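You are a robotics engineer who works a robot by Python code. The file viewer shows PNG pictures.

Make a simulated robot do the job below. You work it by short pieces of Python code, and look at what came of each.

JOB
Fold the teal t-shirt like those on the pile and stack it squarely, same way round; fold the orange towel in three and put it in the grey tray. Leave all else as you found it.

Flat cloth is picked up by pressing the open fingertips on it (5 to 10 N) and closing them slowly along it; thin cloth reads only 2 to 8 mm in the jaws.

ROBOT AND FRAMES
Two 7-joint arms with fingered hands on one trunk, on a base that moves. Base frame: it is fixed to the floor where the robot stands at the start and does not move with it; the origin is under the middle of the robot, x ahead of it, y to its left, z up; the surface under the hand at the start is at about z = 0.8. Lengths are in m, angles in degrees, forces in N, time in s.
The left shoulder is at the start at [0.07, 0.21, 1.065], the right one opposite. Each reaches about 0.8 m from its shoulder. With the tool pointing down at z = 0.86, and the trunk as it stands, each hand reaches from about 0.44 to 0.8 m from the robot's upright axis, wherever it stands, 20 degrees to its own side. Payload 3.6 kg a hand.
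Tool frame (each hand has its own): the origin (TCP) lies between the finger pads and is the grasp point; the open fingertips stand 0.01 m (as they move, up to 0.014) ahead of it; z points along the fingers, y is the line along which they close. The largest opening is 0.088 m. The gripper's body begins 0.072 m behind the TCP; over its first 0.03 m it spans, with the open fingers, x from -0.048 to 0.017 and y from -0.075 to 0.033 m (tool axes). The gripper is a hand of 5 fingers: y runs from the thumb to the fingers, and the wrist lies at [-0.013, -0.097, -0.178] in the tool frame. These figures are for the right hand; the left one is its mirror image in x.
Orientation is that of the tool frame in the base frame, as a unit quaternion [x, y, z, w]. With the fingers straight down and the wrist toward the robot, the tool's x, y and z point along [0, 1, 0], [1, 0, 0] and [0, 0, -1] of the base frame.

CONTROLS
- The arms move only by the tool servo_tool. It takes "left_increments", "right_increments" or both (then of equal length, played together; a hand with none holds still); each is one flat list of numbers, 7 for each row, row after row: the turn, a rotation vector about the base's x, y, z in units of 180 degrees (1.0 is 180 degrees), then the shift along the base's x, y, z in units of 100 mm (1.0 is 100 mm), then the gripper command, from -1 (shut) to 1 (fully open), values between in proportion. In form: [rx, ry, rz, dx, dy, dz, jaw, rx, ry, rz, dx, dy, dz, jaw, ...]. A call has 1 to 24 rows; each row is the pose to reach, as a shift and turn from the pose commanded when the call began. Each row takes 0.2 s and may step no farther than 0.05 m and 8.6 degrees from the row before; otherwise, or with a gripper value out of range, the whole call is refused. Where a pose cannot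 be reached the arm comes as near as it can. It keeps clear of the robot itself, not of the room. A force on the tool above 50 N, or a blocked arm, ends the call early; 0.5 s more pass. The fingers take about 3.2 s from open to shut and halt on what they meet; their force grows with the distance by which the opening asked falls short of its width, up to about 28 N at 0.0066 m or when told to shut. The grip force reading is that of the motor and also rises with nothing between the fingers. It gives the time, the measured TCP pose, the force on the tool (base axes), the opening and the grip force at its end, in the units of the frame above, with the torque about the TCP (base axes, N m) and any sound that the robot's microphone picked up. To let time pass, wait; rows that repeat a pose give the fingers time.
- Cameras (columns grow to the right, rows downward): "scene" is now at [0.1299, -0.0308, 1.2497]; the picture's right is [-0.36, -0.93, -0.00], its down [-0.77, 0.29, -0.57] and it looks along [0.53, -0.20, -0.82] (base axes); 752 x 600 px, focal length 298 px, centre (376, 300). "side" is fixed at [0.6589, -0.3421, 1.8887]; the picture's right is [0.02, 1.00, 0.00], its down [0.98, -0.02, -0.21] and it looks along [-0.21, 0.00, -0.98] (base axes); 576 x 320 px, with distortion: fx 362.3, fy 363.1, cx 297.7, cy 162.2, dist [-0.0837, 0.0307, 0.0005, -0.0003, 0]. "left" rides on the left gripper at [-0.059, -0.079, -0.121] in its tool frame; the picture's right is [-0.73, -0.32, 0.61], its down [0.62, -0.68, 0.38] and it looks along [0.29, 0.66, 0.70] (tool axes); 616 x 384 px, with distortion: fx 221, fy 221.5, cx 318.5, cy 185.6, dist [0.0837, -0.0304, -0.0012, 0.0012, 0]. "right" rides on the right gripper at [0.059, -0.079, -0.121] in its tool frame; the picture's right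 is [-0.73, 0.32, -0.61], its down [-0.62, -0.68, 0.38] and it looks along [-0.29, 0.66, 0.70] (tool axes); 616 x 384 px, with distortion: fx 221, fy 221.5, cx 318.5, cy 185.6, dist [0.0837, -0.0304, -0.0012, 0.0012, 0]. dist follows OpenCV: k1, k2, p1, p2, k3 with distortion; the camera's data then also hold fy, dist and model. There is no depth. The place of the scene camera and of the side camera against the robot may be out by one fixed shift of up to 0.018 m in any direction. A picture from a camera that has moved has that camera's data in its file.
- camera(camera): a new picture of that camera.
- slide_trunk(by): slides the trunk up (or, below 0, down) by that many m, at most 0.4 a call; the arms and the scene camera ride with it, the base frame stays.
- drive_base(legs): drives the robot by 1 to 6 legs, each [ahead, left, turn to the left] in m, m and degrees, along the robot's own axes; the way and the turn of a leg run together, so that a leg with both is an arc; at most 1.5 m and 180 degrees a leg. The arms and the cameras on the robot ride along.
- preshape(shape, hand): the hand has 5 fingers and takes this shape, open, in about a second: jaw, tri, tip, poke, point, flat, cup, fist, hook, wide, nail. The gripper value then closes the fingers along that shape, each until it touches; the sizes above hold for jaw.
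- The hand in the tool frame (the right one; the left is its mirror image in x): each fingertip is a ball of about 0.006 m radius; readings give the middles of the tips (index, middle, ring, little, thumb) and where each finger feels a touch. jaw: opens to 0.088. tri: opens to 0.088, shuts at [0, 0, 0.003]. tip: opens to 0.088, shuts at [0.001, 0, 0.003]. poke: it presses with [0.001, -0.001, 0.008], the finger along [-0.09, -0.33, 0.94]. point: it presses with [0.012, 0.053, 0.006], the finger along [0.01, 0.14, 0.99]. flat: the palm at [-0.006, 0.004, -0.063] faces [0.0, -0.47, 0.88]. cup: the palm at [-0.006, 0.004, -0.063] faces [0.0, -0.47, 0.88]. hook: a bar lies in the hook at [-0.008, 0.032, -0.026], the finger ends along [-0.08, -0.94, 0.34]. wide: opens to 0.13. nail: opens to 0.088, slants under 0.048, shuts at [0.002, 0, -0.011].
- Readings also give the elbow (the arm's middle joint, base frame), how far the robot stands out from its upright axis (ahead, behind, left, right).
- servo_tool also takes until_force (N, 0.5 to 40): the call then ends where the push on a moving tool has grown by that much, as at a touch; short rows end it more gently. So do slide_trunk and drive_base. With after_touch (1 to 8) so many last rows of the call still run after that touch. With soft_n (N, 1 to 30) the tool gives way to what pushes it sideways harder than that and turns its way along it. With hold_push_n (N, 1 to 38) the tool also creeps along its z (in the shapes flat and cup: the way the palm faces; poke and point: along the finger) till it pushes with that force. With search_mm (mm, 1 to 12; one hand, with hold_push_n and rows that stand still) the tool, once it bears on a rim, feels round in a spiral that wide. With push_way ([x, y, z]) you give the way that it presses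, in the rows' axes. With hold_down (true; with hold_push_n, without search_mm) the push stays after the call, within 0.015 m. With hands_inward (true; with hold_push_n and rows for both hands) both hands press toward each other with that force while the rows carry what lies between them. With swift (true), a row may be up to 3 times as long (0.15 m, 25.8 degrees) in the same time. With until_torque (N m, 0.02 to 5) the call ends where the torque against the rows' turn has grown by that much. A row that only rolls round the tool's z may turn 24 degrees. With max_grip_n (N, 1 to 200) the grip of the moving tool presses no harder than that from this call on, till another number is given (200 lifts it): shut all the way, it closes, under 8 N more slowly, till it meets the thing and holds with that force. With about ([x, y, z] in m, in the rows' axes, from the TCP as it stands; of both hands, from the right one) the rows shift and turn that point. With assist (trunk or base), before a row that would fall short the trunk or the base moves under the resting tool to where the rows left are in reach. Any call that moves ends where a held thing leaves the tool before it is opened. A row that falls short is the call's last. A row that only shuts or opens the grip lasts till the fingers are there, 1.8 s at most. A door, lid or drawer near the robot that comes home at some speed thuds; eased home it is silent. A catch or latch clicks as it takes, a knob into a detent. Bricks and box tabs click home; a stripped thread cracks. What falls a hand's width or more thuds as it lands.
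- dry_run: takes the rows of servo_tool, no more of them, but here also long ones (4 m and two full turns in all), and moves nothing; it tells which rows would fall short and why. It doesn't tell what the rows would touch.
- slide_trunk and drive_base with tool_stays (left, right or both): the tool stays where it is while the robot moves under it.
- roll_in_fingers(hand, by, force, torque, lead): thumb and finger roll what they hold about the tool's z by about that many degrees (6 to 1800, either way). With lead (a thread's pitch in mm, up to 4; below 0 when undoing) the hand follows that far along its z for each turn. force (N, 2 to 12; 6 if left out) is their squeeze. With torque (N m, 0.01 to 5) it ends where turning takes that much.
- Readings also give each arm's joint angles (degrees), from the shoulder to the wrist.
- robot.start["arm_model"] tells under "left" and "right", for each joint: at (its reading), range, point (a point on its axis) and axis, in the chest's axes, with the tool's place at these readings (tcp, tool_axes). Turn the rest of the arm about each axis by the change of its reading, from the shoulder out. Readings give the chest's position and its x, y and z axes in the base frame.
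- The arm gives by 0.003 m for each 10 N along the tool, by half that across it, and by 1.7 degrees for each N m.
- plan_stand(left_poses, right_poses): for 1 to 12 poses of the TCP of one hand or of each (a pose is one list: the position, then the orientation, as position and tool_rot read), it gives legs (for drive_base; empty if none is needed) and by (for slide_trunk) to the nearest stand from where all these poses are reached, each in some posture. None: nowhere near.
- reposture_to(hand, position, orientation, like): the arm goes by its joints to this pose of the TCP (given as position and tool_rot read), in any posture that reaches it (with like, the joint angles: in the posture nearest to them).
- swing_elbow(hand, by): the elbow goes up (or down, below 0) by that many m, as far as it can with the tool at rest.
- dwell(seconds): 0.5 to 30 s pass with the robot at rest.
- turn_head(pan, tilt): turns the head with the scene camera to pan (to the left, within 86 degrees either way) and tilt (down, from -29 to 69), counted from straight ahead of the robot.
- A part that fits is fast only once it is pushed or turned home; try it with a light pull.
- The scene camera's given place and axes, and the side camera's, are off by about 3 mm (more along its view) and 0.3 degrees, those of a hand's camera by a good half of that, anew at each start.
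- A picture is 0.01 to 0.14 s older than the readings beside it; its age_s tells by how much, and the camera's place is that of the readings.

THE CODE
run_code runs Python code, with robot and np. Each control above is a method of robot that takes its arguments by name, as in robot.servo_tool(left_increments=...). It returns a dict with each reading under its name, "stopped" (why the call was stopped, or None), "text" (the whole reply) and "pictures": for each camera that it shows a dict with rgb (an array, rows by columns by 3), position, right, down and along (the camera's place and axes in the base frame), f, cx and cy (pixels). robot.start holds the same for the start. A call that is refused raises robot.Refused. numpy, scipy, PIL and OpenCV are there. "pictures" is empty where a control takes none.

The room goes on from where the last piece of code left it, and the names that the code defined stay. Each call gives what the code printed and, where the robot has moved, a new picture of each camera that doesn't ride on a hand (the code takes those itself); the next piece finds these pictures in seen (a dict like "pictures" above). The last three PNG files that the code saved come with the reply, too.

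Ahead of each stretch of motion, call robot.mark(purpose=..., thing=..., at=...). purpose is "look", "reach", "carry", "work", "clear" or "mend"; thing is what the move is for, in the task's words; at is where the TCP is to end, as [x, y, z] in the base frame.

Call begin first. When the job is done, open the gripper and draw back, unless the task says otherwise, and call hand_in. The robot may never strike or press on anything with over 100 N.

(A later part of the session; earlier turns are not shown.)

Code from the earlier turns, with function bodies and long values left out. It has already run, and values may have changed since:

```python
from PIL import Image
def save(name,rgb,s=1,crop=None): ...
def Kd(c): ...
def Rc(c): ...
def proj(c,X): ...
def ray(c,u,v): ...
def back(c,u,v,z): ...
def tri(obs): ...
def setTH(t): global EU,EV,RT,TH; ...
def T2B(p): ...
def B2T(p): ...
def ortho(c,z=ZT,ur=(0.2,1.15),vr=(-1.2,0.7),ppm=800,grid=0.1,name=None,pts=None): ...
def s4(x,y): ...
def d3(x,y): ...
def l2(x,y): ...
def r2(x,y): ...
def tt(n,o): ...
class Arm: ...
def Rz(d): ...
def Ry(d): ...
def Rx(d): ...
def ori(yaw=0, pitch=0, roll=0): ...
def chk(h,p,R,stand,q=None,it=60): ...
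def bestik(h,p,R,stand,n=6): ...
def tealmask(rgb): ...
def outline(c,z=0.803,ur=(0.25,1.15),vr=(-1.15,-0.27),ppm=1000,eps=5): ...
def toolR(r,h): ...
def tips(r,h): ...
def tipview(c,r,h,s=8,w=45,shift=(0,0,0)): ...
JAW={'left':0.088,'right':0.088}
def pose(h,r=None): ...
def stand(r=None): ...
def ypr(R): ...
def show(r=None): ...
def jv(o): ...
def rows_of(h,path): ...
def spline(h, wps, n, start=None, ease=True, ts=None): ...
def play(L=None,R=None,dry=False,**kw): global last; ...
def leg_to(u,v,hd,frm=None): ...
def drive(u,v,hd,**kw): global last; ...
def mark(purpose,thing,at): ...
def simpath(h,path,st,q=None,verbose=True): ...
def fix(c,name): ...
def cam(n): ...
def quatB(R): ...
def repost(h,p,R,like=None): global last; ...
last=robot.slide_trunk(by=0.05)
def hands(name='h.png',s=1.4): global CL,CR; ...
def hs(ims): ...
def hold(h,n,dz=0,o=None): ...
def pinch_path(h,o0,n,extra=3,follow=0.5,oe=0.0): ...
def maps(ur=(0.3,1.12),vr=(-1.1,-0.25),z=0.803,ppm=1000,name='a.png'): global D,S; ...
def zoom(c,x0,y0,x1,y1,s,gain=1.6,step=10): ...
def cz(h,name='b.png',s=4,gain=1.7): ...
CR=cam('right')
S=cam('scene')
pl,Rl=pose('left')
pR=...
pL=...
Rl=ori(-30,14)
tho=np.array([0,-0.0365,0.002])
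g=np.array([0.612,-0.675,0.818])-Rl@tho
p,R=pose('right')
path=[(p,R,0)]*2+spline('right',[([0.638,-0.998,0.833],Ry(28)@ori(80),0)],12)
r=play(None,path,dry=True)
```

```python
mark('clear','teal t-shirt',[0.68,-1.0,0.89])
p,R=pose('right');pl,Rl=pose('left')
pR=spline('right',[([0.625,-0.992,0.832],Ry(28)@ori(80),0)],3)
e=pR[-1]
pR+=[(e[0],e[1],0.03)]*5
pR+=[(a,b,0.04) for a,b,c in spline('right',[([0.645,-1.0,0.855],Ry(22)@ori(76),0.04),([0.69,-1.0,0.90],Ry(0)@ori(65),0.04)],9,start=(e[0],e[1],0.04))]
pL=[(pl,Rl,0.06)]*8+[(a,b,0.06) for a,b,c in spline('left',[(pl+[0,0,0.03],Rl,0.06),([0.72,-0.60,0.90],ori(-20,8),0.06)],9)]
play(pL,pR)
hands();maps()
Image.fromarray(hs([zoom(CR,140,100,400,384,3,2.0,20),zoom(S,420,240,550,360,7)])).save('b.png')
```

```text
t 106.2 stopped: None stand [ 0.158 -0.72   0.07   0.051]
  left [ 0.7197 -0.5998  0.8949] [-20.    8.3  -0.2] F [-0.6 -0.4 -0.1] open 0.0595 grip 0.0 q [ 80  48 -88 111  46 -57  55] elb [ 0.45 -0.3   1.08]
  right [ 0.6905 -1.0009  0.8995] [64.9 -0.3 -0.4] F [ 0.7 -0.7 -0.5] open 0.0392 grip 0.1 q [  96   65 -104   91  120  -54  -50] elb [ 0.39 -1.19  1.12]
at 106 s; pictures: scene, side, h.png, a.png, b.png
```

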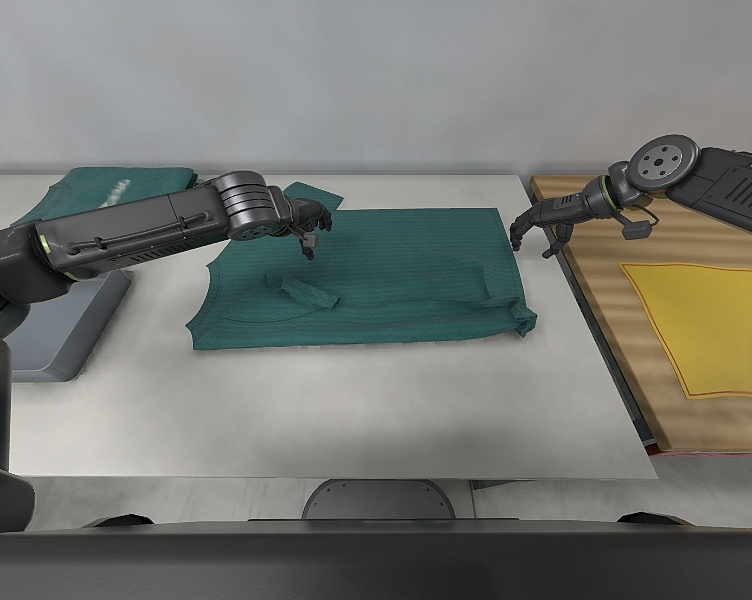

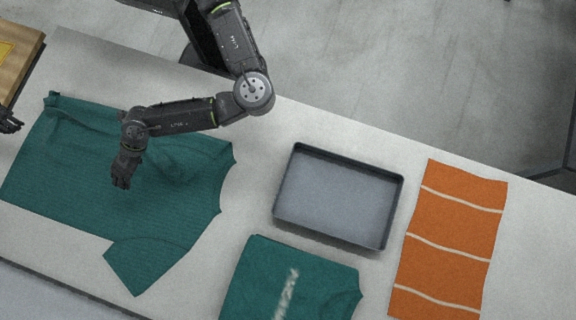

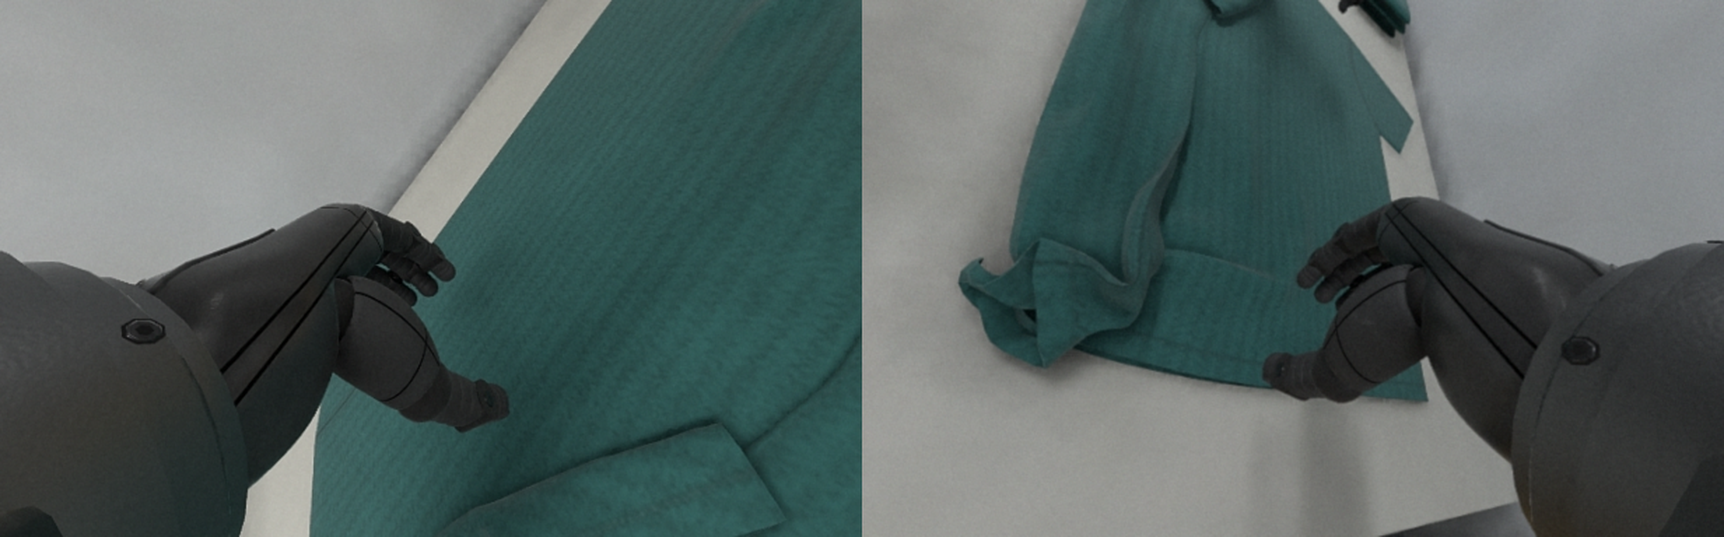

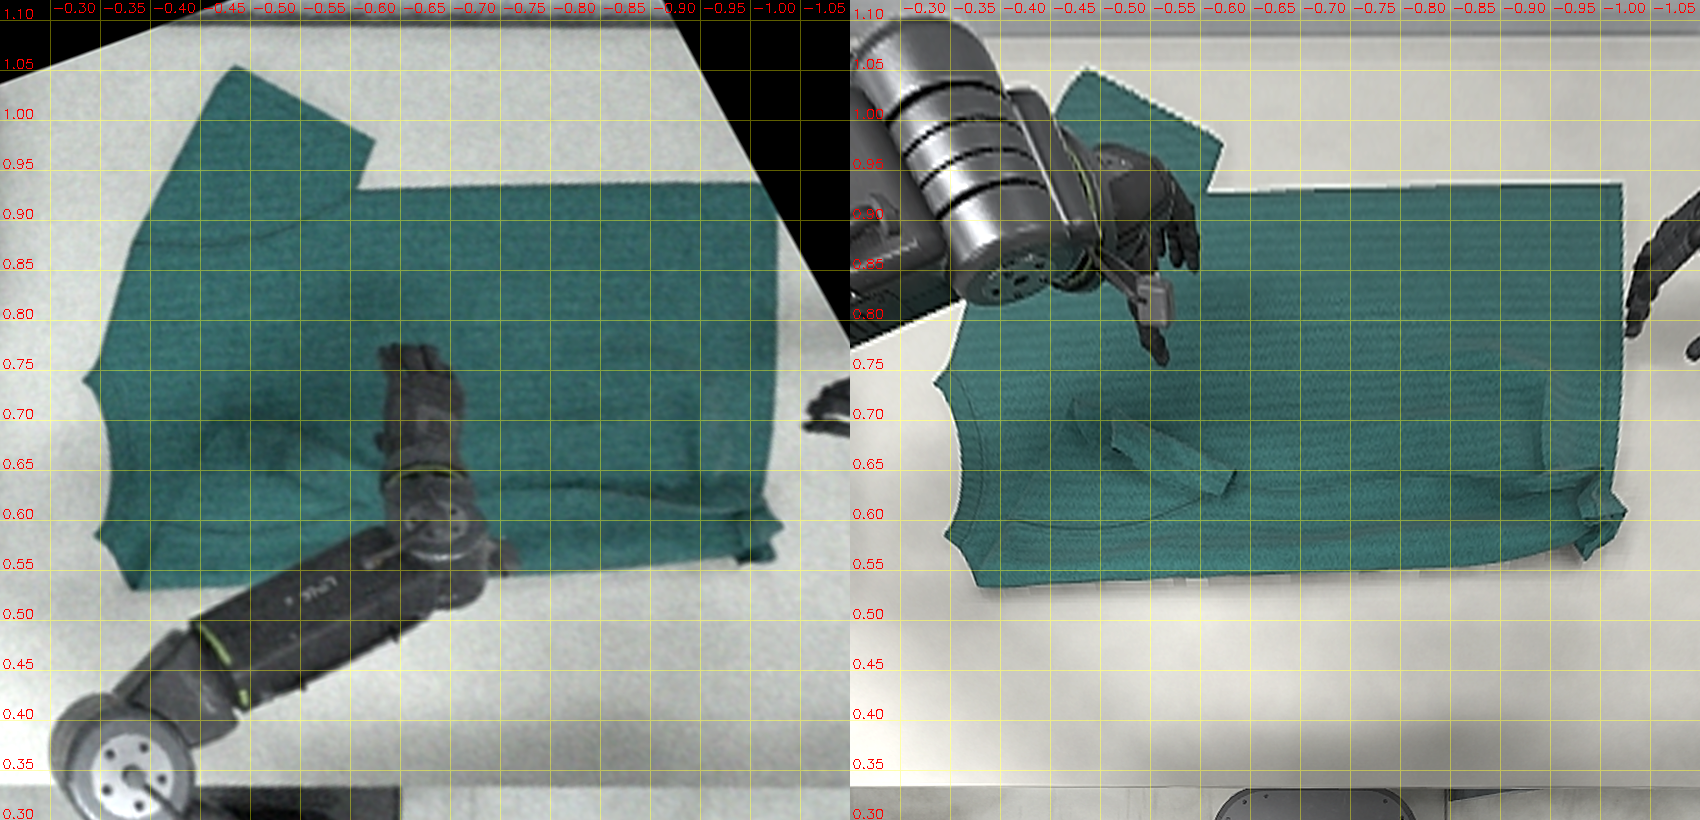

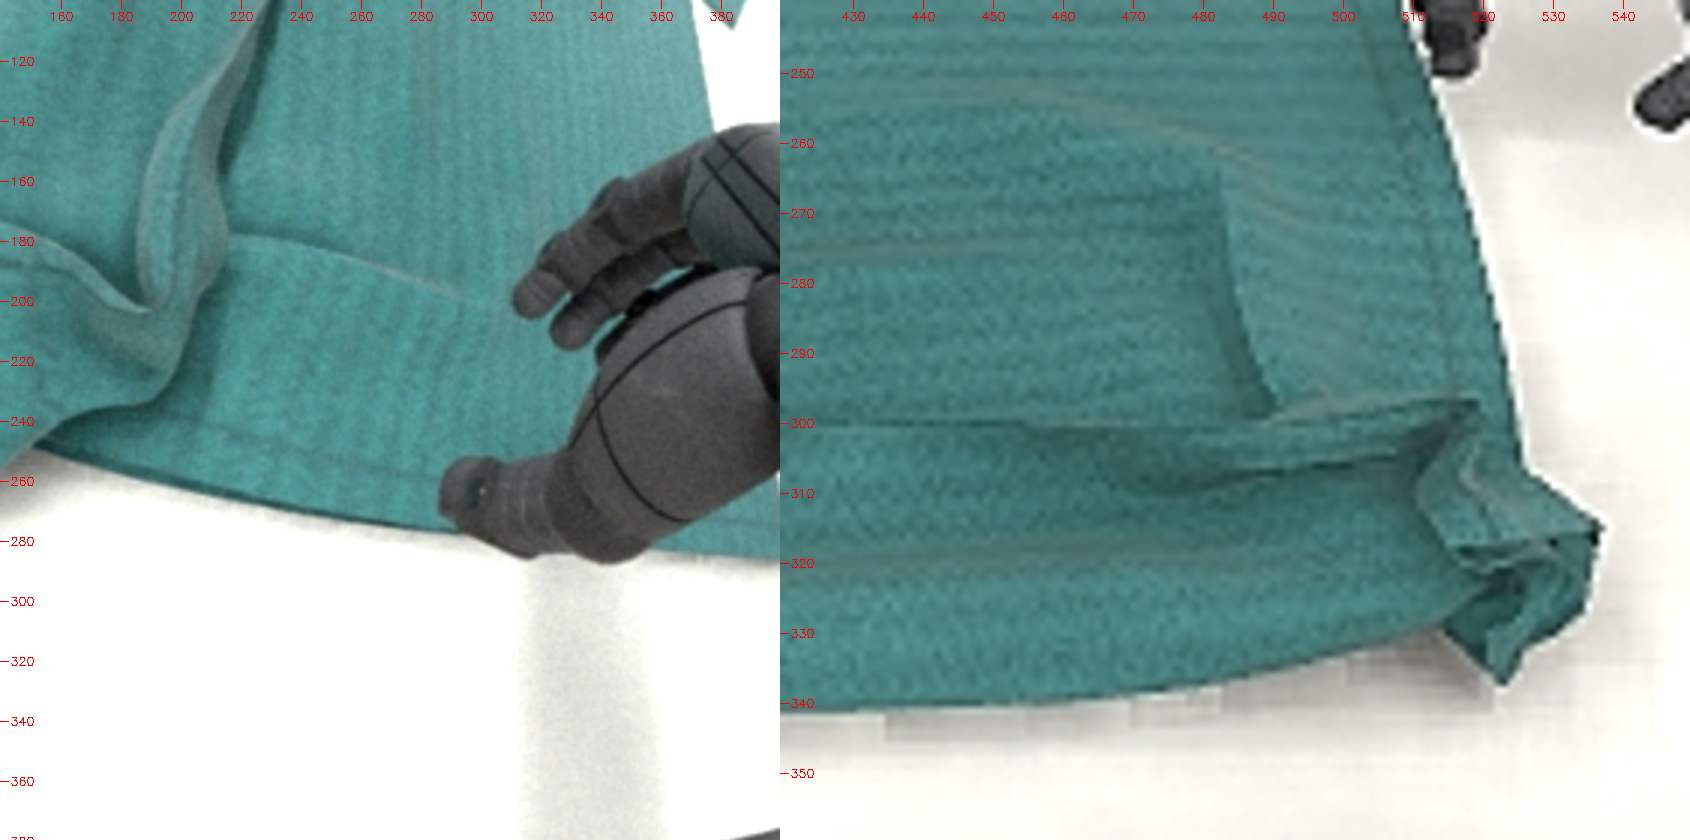

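```python
Rl=ori(-22,16);tho=np.array([0,-0.0365,0.002]);off=Rl@tho
a=np.array([0.628,-0.553,0.8165])-off;b=np.array([0.745,-0.60,0.8165])-off
mark('work','teal t-shirt',b)
pL=spline('left',[(a+[0.005,0,0.025],Rl,0.06),(a,Rl,0.06)],8)
pL+=spline('left',[(b,Rl,0.06)],11,start=(a,Rl,0.06),ease=False)
pL+=spline('left',[(b+[0.04,0.01,0.05],ori(-20,10),0.06)],4,start=(b,Rl,0.06),ease=False)
pL=[(x,y,0.06) for x,y,z in pL]
r=play(pL,None,dry=True)
play(pL,None);maps()
for su in (0.26,0.29):
  for tz in (0.05,0.1):
    stn=(su,-0.73,0,tz);print(stn)
    for h,lst in (('left',[((1.006,-0.487,0.81),ori(-15,1)),((0.82,-0.487,0.95),ori(-15,15)),((0.67,-0.487,0.835),ori(-15,28)),((0.61,-0.487,0.82),ori(-15,-3))]),('right',[((0.908,-0.995,0.81),ori(0,1)),((0.845,-0.995,0.86),ori(0,20)),((0.795,-0.995,0.83),ori(0,30)),((0.72,-0.995,0.82),ori(0,-3))])):
        q=np.radians(last[h+'_joint angles'])
        for p,R in lst:
            q,ep,er=chk(h,p,R,stn,q);print('  ',h,p,np.degrees(q).round(),round(ep,3),round(er,1))
```

```text
every row is in reach
left fingertips at the last pose, as now bent (base frame): [[0.585, -0.874, 0.882], [0.594, -0.862, 0.882], [0.603, -0.852, 0.885], [0.611, -0.842, 0.896], [0.534, -0.824, 0.869]]
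t 111.3 stopped: None stand [ 0.158 -0.72   0.07   0.05 ]
  left [ 0.8174 -0.6029  0.8779] [-20.3  10.2   0.1] F [-0.5 -0.3  0. ] open 0.0595 grip 0.1 q [ 83  36 -94  85  53 -43  45] elb [ 0.49 -0.35  1.08]
  right [ 0.6907 -1.0009  0.8993] [65.  -0.3 -0.4] F [ 0.3 -0.2 -0.9] open 0.0392 grip 0.0 q [  96   65 -104   91  120  -54  -50] elb [ 0.39 -1.19  1.12]
(0.26, -0.73, 0, 0.05)
   left (1.006, -0.487, 0.81) [ 76.  12. -69.  11.  84. -43. -24.] 0.002 0.2
   left (0.82, -0.487, 0.95) [ 71.  67. -71. 115.  52. -52.  42.] 0.0 0.0
   left (0.67, -0.487, 0.835) [ 30.  86. -72. 139. -24. -41.  97.] 0.0 0.0
   left (0.61, -0.487, 0.82) [ 36.  83. -63. 141.  39. -55.  55.] 0.011 1.6
   right (0.908, -0.995, 0.81) [ 75.  46. -90.  78.  55. -47.  46.] 0.0 0.0
   right (0.845, -0.995, 0.86) [ 61.  63. -78. 110.  21. -50.  71.] 0.0 0.0
   right (0.795, -0.995, 0.83) [ 39.  67. -67. 120.  -9. -50.  87.] 0.0 0.0
   right (0.72, -0.995, 0.82) [ 57.  71. -76. 124.  42. -63.  62.] 0.0 0.0
(0.26, -0.73, 0, 0.1)
   left (1.006, -0.487, 0.81) [ 71.   9. -75.   5.  96. -38. -30.] 0.021 0.4
   left (0.82, -0.487, 0.95) [ 83.  17. -49.   5.  85. -69. -43.] 0.144 26.1
   left (0.67, -0.487, 0.835) [  34.   27.  -36.    5.  161.  -78. -123.] 0.204 33.3
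   left (0.61, -0.487, 0.82) [ 60.  24. -82.   5. 124. -78. -54.] 0.212 39.4
   right (0.908, -0.995, 0.81) [ 69.  43. -89.  72.  51. -43.  47.] 0.0 0.0
   right (0.845, -0.995, 0.86) [ 53.  60. -74. 105.  13. -47.  73.] 0.0 0.0
   right (0.795, -0.995, 0.83) [ 29.  62. -62. 113. -17. -46.  89.] 0.0 0.0
   right (0.72, -0.995, 0.82) [ 46.  68. -72. 119.  34. -59.  63.] 0.0 0.0
(0.29, -0.73, 0, 0.05)
   left (1.006, -0.487, 0.81) [ 72.  29. -78.  46.  76. -44.   2.] 0.0 0.0
   left (0.82, -0.487, 0.95) [ 73.  72. -74. 122.  51. -52.  46.] 0.0 0.0
   left (0.67, -0.487, 0.835) [ 27.  89. -75. 141. -34. -41. 104.] 0.009 1.1
   left (0.61, -0.487, 0.82) [ 24.  86. -54. 141.  40. -50.  53.] 0.029 4.2
   right (0.908, -0.995, 0.81) [ 74.  51. -91.  87.  51. -49.  52.] 0.0 0.0
   right (0.845, -0.995, 0.86) [ 60.  67. -78. 117.  18. -52.  74.] 0.0 0.0
   right (0.795, -0.995, 0.83) [ 36.  71. -68. 125. -12. -52.  90.] 0.0 0.0
   right (0.72, -0.995, 0.82) [ 53.  75. -73. 130.  39. -64.  65.] 0.0 0.0
(0.29, -0.73, 0, 0.1)
   left (1.006, -0.487, 0.81) [ 68.  24. -76.  36.  78. -39.  -6.] 0.0 0.0
   left (0.82, -0.487, 0.95) [ 63.  71. -72. 121.  42. -47.  49.] 0.0 0.0
   left (0.67, -0.487, 0.835) [ 17.  83. -71. 136. -41. -44. 106.] 0.0 0.0
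   left (0.61, -0.487, 0.82) [ 22.  83. -64. 141.  21. -51.  63.] 0.008 0.9
   right (0.908, -0.995, 0.81) [ 68.  48. -89.  82.  46. -45.  53.] 0.0 0.0
   right (0.845, -0.995, 0.86) [ 50.  64. -74. 112.  10. -49.  77.] 0.0 0.0
   right (0.795, -0.995, 0.83) [ 25.  66. -62. 118. -21. -49.  93.] 0.0 0.0
   right (0.72, -0.995, 0.82) [ 41.  71. -69. 125.  31. -60.  66.] 0.0 0.0
at 111 s; pictures: scene, side, a.png
```

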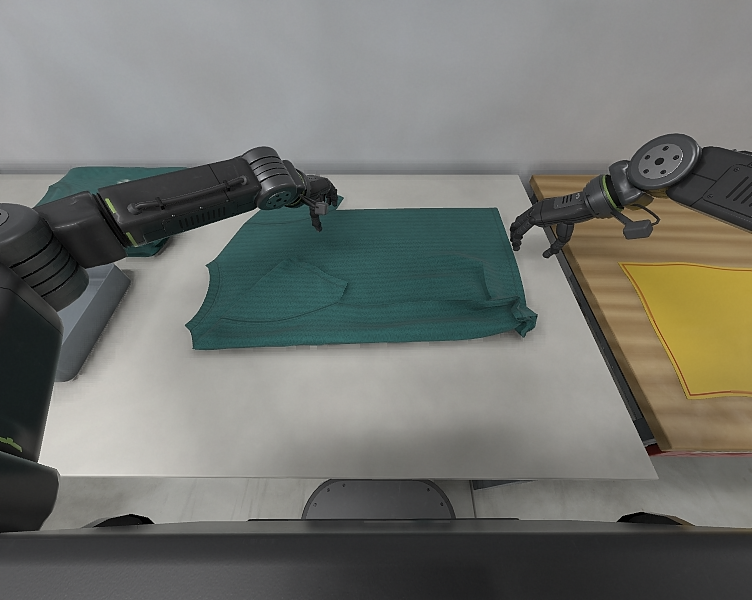

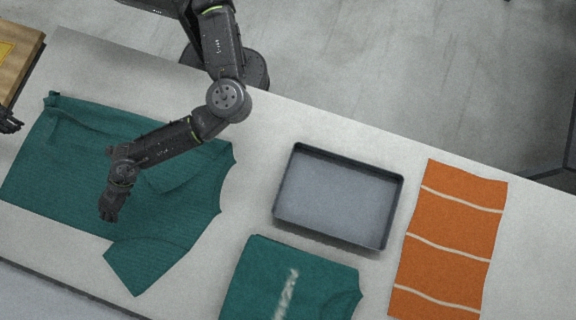

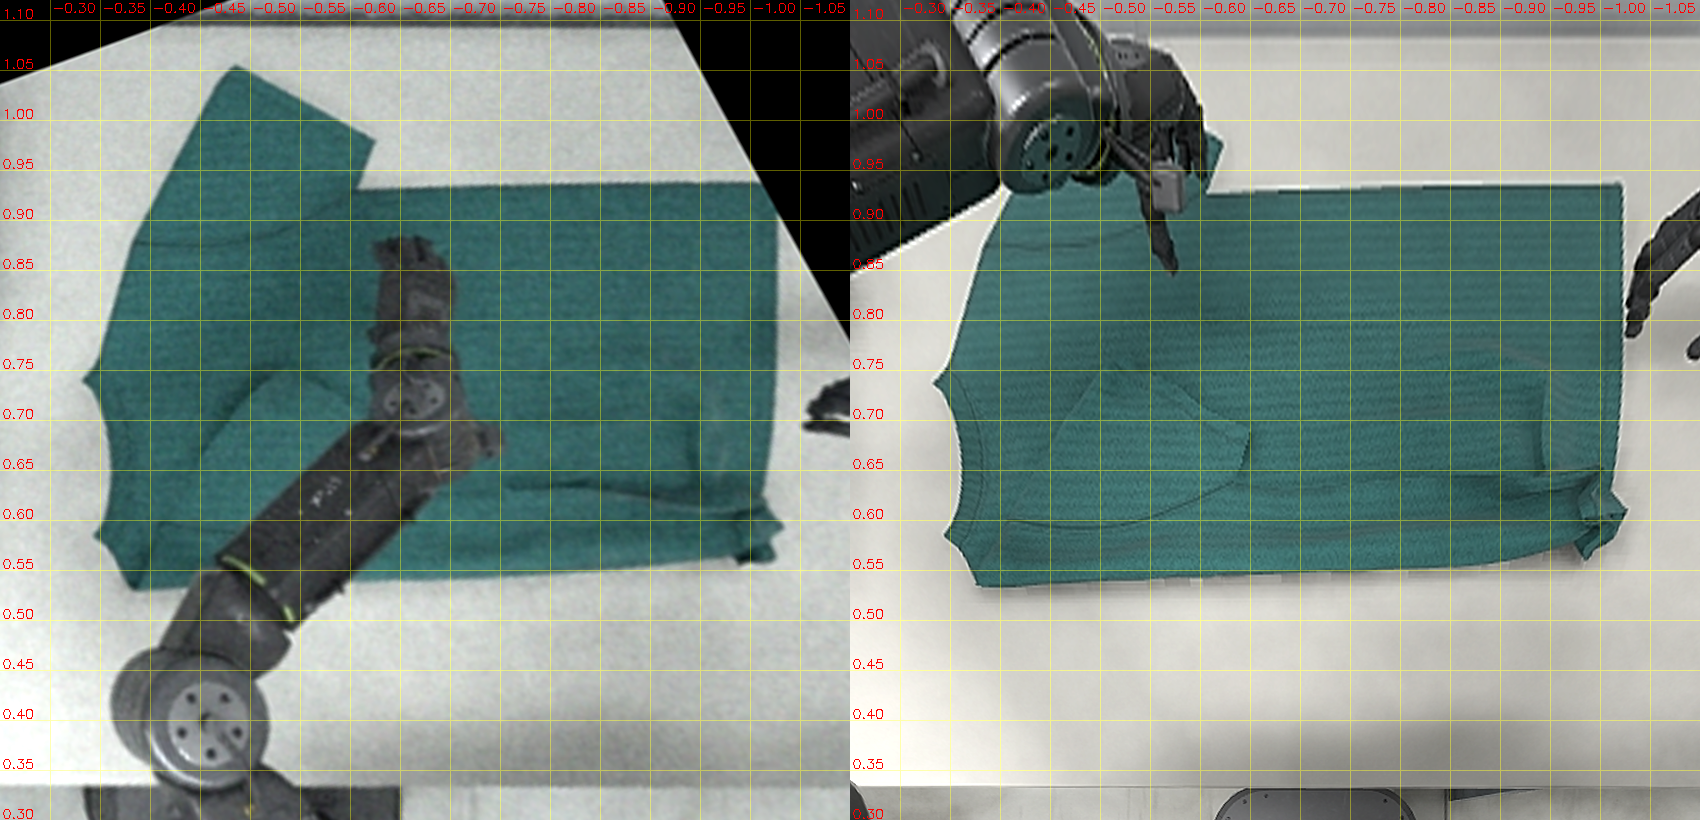

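```python
mark('reach','teal t-shirt',[1.005,-0.487,0.822])
drive(0.277,-0.725,0)
RL=ori(-12,1);RR=ori(-4,1)
gL=np.array([1.005,-0.483,0.822]);gR=np.array([0.905,-0.990,0.822])
pL=[(a,b,0.047) for a,b,c in spline('left',[(gL+[-0.01,-0.015,0.035],RL,0.047),(gL,RL,0.047)],13)]
pR=[(a,b,0.044) for a,b,c in spline('right',[(gR+[-0.01,0,0.04],ori(10,1),0.044),(gR,RR,0.044)],13)]
r=play(pL,pR,dry=True)
if 'every row is in reach' in r['text']:
    play(pL,pR,max_grip_n=14)
    Image.fromarray(hs([cz('left',None),cz('right',None)])).save('b.png')
    for h in('left','right'): print(h,B2T(tips(last,h)).round(3))
```

```text
t 113.3 stopped: None stand [ 0.277 -0.72   0.07   0.05 ]
  left [ 0.9358 -0.61    0.8789] [-20.4  10.3   0.2] F [ 0.5 -0.4 -0.4] open 0.0595 grip 0.0 q [ 83  36 -94  85  53 -43  45] elb [ 0.61 -0.35  1.08]
  right [ 0.8081 -1.0075  0.8997] [65.  -0.3 -0.4] F [ 0.2 -0.2 -0.7] open 0.0392 grip 0.1 q [  96   65 -104   91  120  -54  -50] elb [ 0.5  -1.2   1.12]
every row is in reach
left fingertips at the last pose, as now bent (base frame): [[0.806, -0.822, 0.819], [0.813, -0.809, 0.819], [0.821, -0.798, 0.822], [0.829, -0.787, 0.833], [0.747, -0.779, 0.818]]
right fingertips at the last pose, as now bent (base frame): [[0.537, -1.246, 0.819], [0.531, -1.259, 0.819], [0.525, -1.272, 0.822], [0.521, -1.284, 0.832], [0.487, -1.229, 0.819]]
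t 116.5 stopped: None stand [ 0.277 -0.721  0.07   0.05 ]
  left [ 1.006  -0.4826  0.8215] [-12.    1.    0.1] F [-0.2  0.  -0.3] open 0.0464 grip 0.1 q [ 79  28 -91  45  82 -41   8] elb [ 0.63 -0.39  1.06]
  right [ 0.9054 -0.9896  0.8223] [-3.9  1.2 -0.1] F [ 0.2  0.2 -0.4] open 0.0431 grip 0.0 q [  96   47 -120   88   56  -42   67] elb [ 0.58 -1.14  1.12]
left [[ 1.035 -0.494  0.819]
 [ 1.036 -0.48   0.818]
 [ 1.041 -0.465  0.822]
 [ 1.044 -0.454  0.832]
 [ 0.976 -0.476  0.818]]
right [[ 0.935 -0.987  0.82 ]
 [ 0.931 -1.001  0.82 ]
 [ 0.932 -1.015  0.823]
 [ 0.932 -1.028  0.833]
 [ 0.877 -0.988  0.82 ]]
at 116 s; pictures: scene, side, b.png
```

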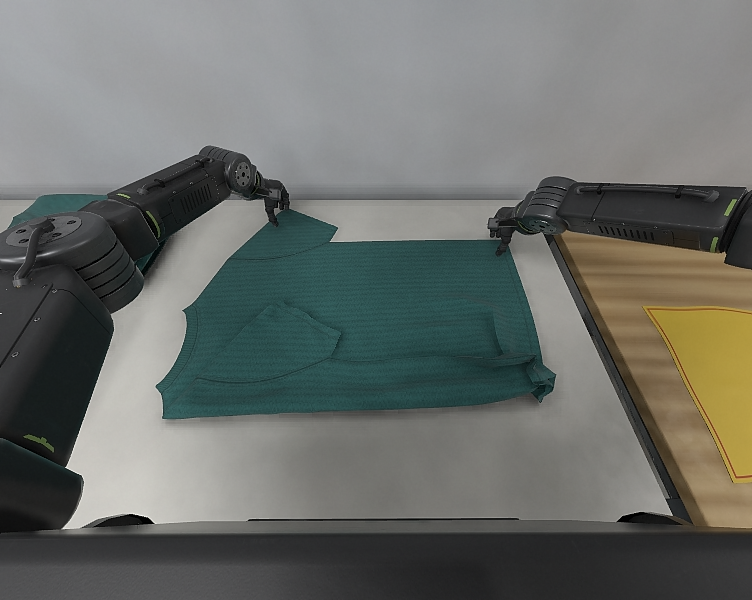

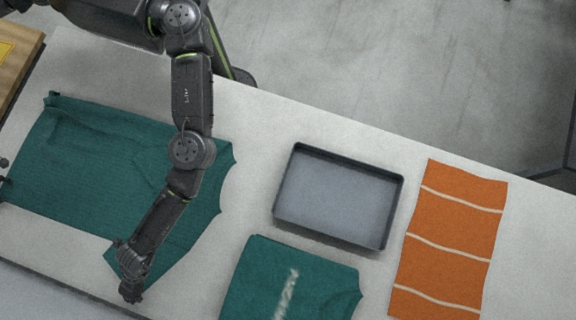

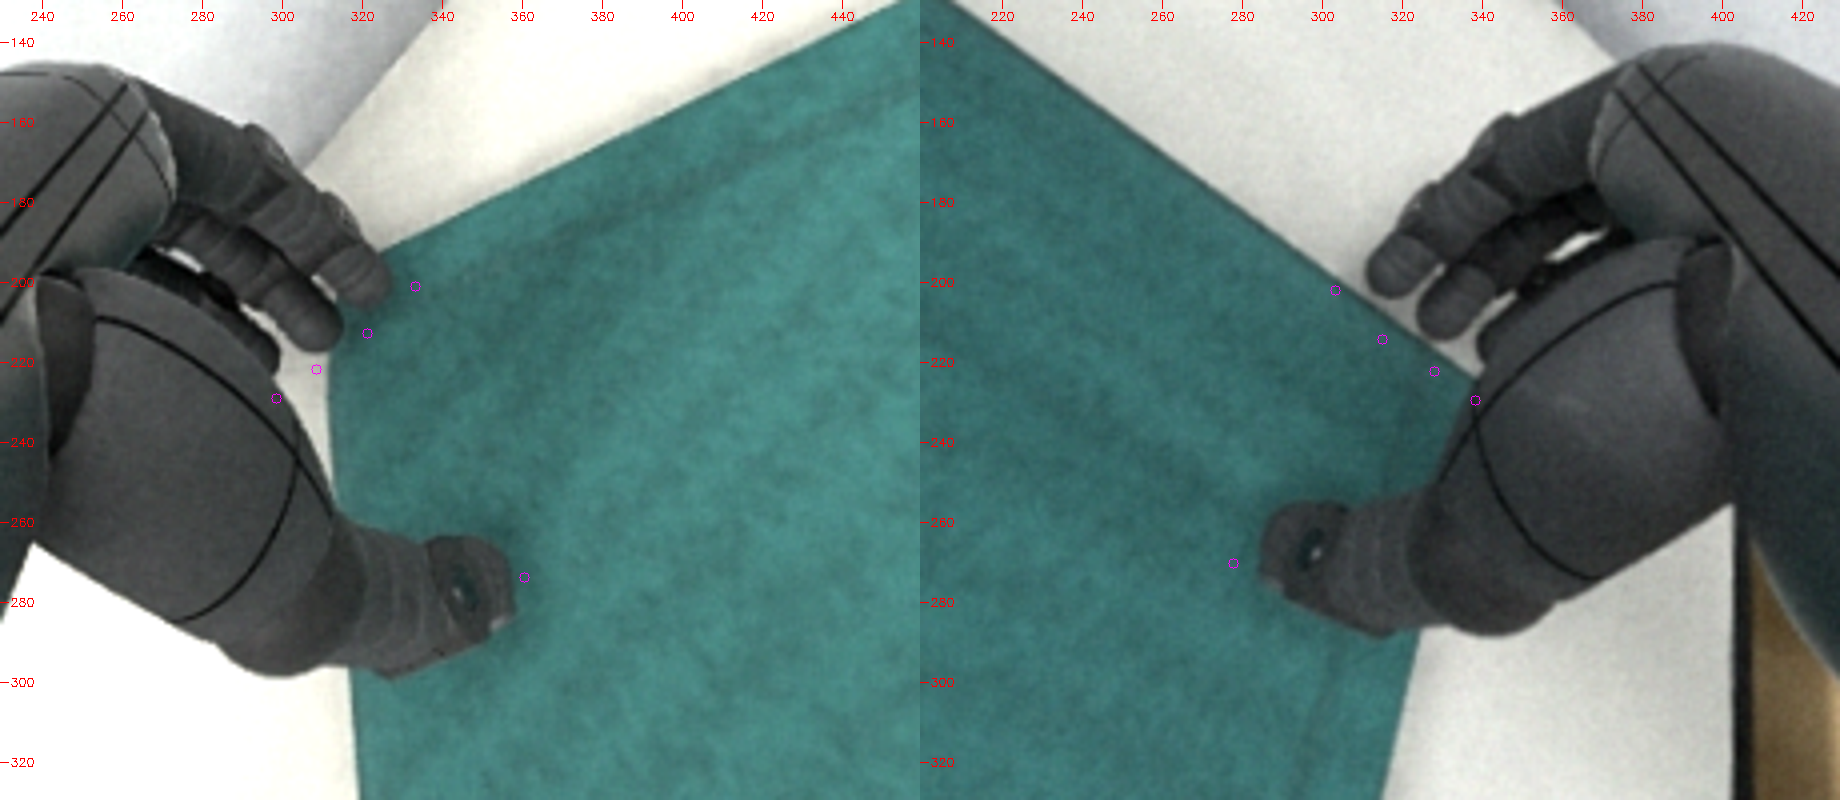

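```python
def descend(h,d,n=5):
    p,R=pose(h);d=np.array(d)
    fs=[[0.7,0.7,0.5],[1,1,1]]+[[1,1,1]]*(n-2)
    return [(p+d*f,R,JAW[h]) for f in fs]
play(descend('left',[-0.001,-0.005,-0.007]),descend('right',[-0.007,0,-0.008]),hold_push_n=7)
for h in('left','right'): print(h,B2T(tips(last,h)).round(4))
play(pinch_path('left',0.047,11,extra=3,follow=-0.2),pinch_path('right',0.044,11,extra=3,follow=-0.2),hold_push_n=7,max_grip_n=14)
print(last['left_fingertips'],last['right_fingertips'])
Image.fromarray(hs([cz('left',None),cz('right',None)])).save('b.png');maps()
```

```text
t 118.2 stopped: None stand [ 0.277 -0.721  0.07   0.05 ]
  left [ 1.0044 -0.4874  0.8112] [-12.    0.9   0.2] F [-0.4  0.9  7.8] open 0.0464 grip 0.1 q [ 78  26 -90  43  82 -40   8] elb [ 0.63 -0.4   1.05]
  right [ 0.899  -0.9886  0.8111] [-3.9  0.8  0. ] F [ 1.9 -0.2  9. ] open 0.0436 grip 0.1 q [  94   47 -119   88   54  -41   68] elb [ 0.58 -1.14  1.12]
left [[ 1.0332 -0.4992  0.8085]
 [ 1.0341 -0.4846  0.8089]
 [ 1.0391 -0.4703  0.8114]
 [ 1.0423 -0.4585  0.822 ]
 [ 0.9749 -0.4805  0.8085]]
right [[ 0.9281 -0.9856  0.8083]
 [ 0.9265 -0.9997  0.8081]
 [ 0.9259 -1.0145  0.8111]
 [ 0.9261 -1.0269  0.8219]
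 [ 0.8707 -0.9876  0.8095]]
t 124.8 stopped: None stand [ 0.277 -0.72   0.07   0.05 ]
  left [ 0.9968 -0.4856  0.811 ] [-11.9   1.2   0.1] F [1.3 0.5 7.8] open 0.0042 grip 14.1 q [ 78  30 -91  48  79 -40  12] elb [ 0.62 -0.39  1.05]
  right [ 0.8913 -0.9886  0.8099] [-3.9  1.4  0. ] F [ 1.8 -0.4  7.1] open 0.0106 grip 14.1 q [  94   48 -119   90   52  -42   71] elb [ 0.57 -1.14  1.11]
[[-0.0051, 0.0081, 0.0038], [0.0102, 0.0071, 0.0015], [0.0225, 0.0016, -0.0001], [0.0362, 0.0035, -0.0115], [-0.0009, -0.0042, 0.0011]] [[0.0045, 0.0093, 0.0015], [-0.0095, 0.0095, 0.002], [-0.023, 0.0067, 0.0004], [-0.0363, 0.0081, -0.01], [0.001, -0.003, 0.0002]]
at 125 s; pictures: scene, side, b.png, a.png
```

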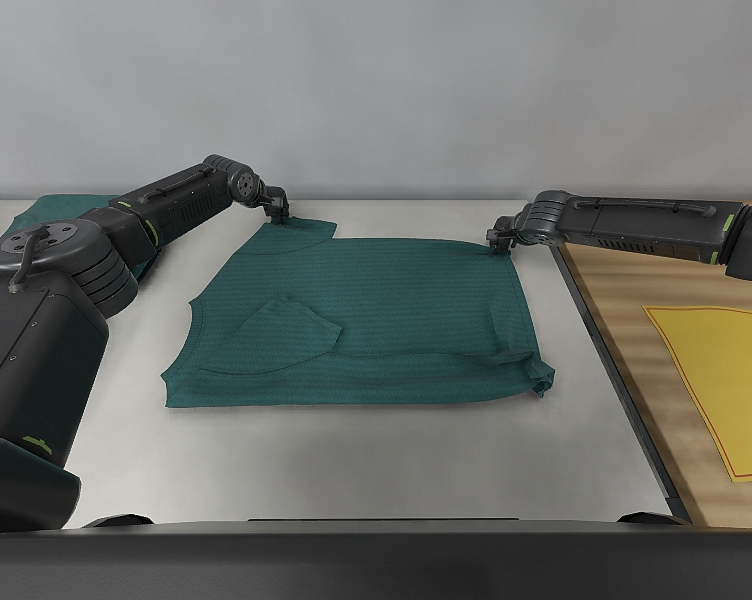

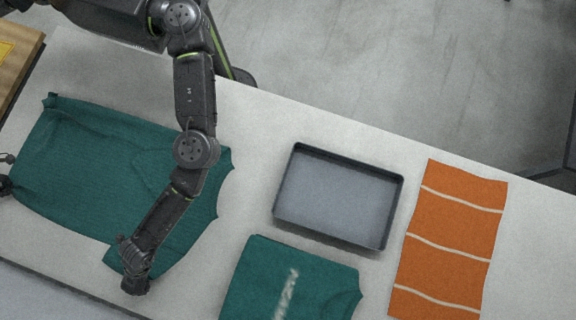

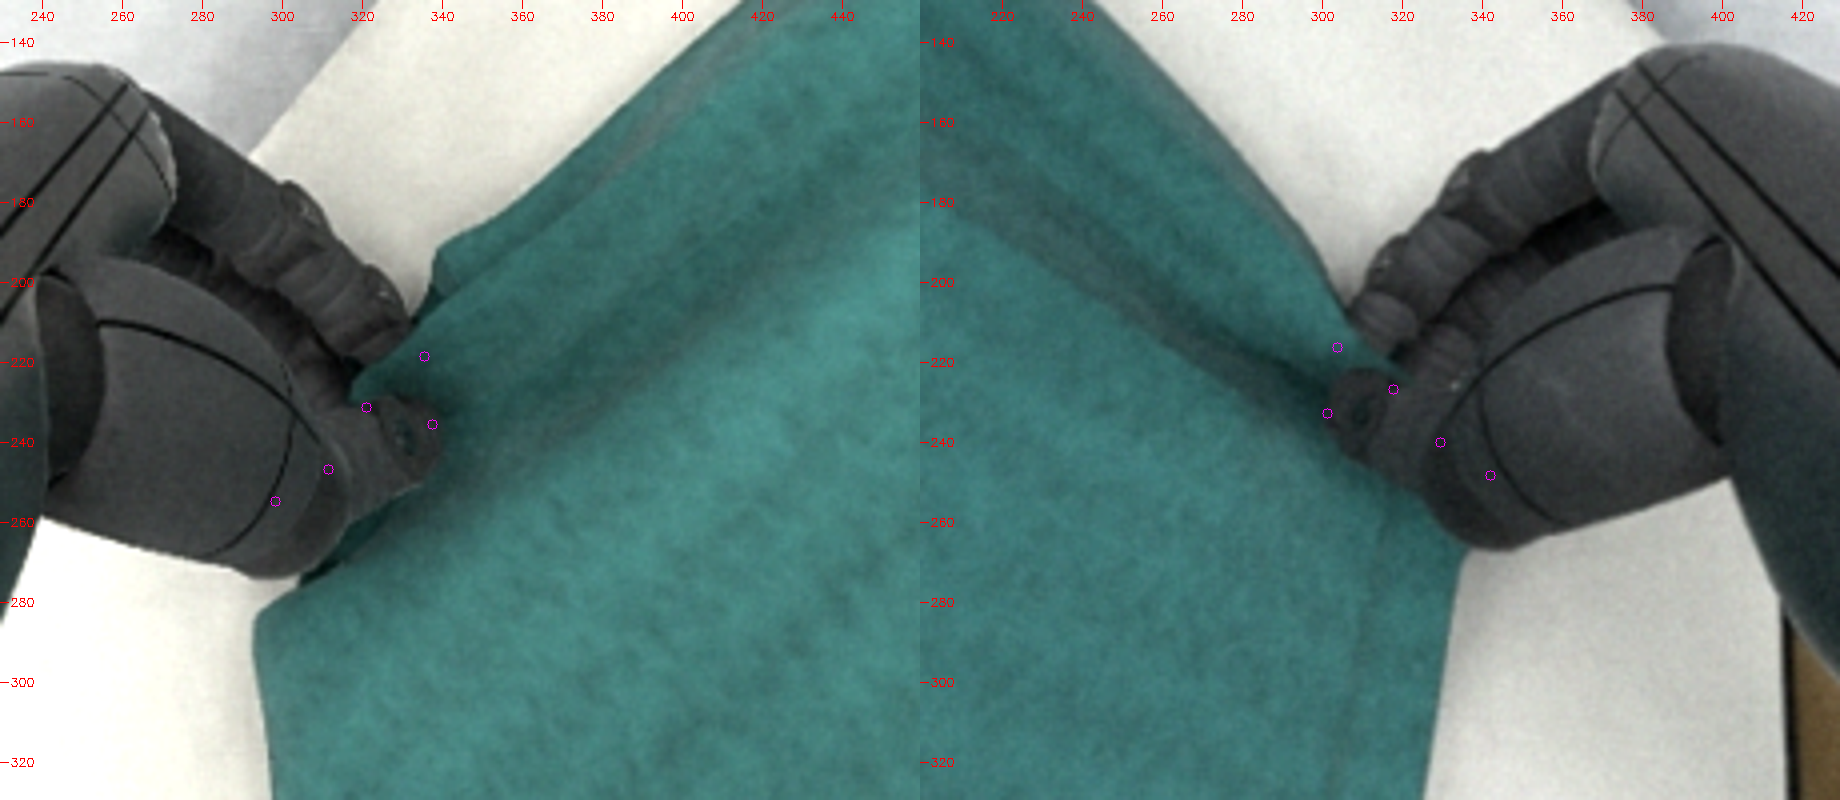

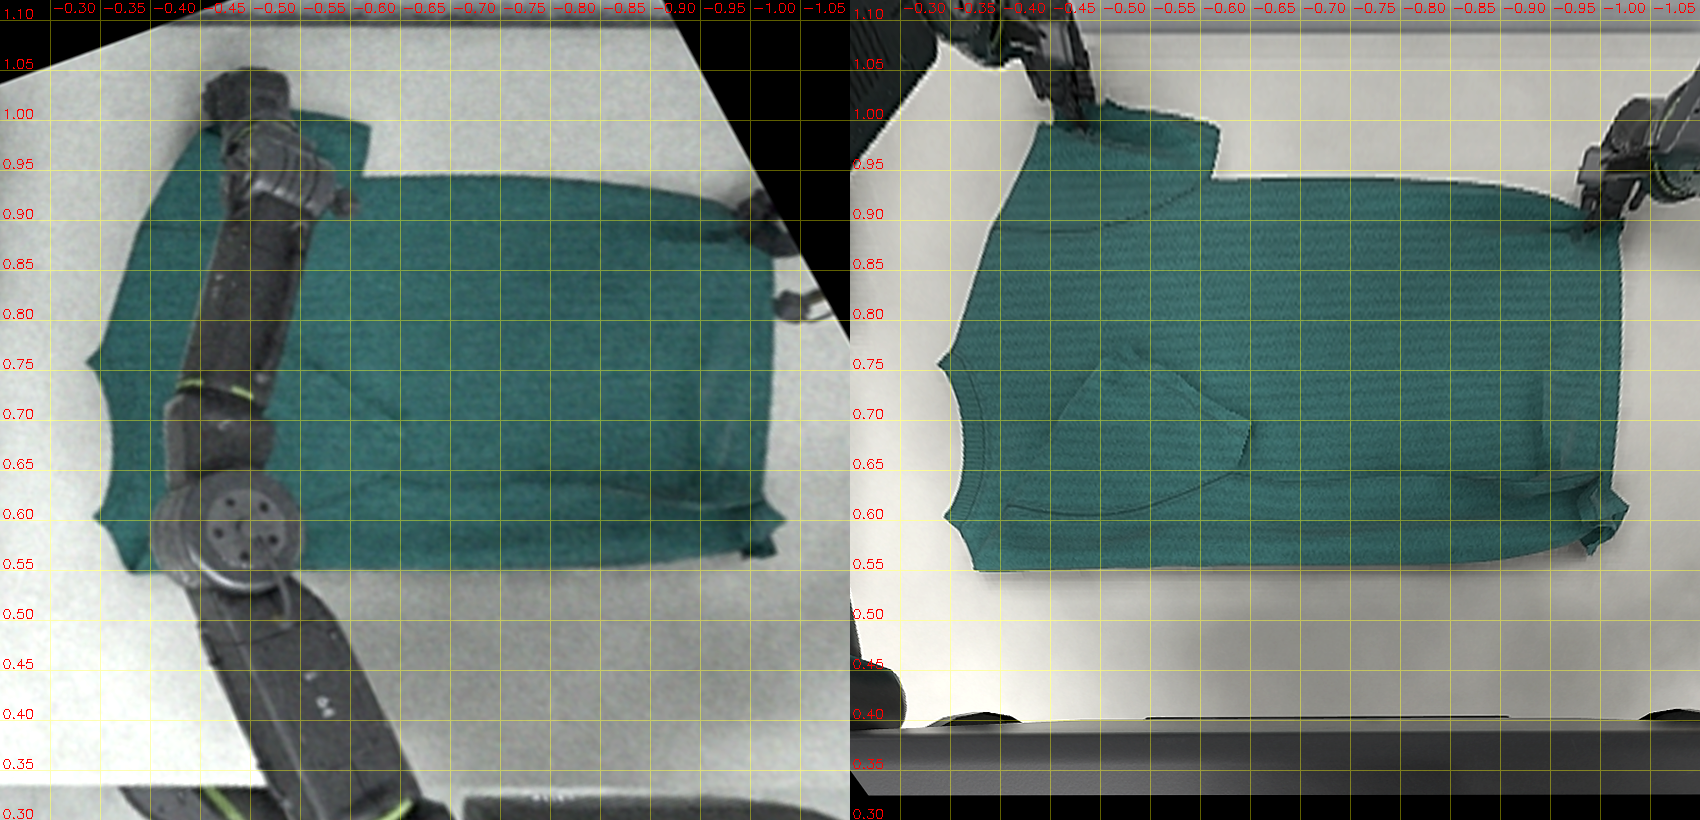

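```python
JAW['left']=JAW['right']=0
eL=np.array([0.68,-0.488,0.836]);eR=np.array([0.820,-0.988,0.828])
ts=[0,0.22,0.52,0.8,1]
pL=spline('left',[([0.955,-0.487,0.862],ori(-12,5),0),([0.845,-0.488,0.925],ori(-12,14),0),([0.735,-0.488,0.88],ori(-14,22),0),(eL,ori(-16,25),0)],22,ts=ts)
pR=spline('right',[([0.882,-0.988,0.828],ori(-3,8),0),([0.855,-0.988,0.845],ori(-2,20),0),([0.832,-0.988,0.838],ori(0,30),0),(eR,ori(0,33),0)],22,ts=ts)
r=play(pL,pR,dry=True)
if 'every row is in reach' in r['text']:
    mark('work','teal t-shirt',eL)
    play(pL,pR);hands();maps()
```

```text
every row is in reach
left fingertips at the last pose, as now bent (base frame): [[0.474, -0.701, 0.833], [0.482, -0.688, 0.833], [0.485, -0.674, 0.833], [0.49, -0.662, 0.844], [0.467, -0.691, 0.83]]
right fingertips at the last pose, as now bent (base frame): [[0.441, -1.208, 0.828], [0.436, -1.221, 0.828], [0.428, -1.233, 0.827], [0.419, -1.244, 0.837], [0.428, -1.208, 0.823]]
t 129.8 stopped: None stand [ 0.277 -0.721  0.07   0.049]
  left [ 0.6785 -0.4884  0.8329] [-16.3  24.4  -0.1] F [ 0.6 -1.2 -0.8] open 0.0039 grip 14.5 q [ 54  86 -96 142 -18 -43  93] elb [ 0.39 -0.21  1.08]
  right [ 0.819  -0.9876  0.8248] [-0.1 32.5  0.1] F [1.2 0.8 0.7] open 0.0048 grip 14.0 q [  76   67 -113  118  -18  -54  110] elb [ 0.49 -1.2   1.07]
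at 130 s; pictures: scene, side, h.png, a.png
```

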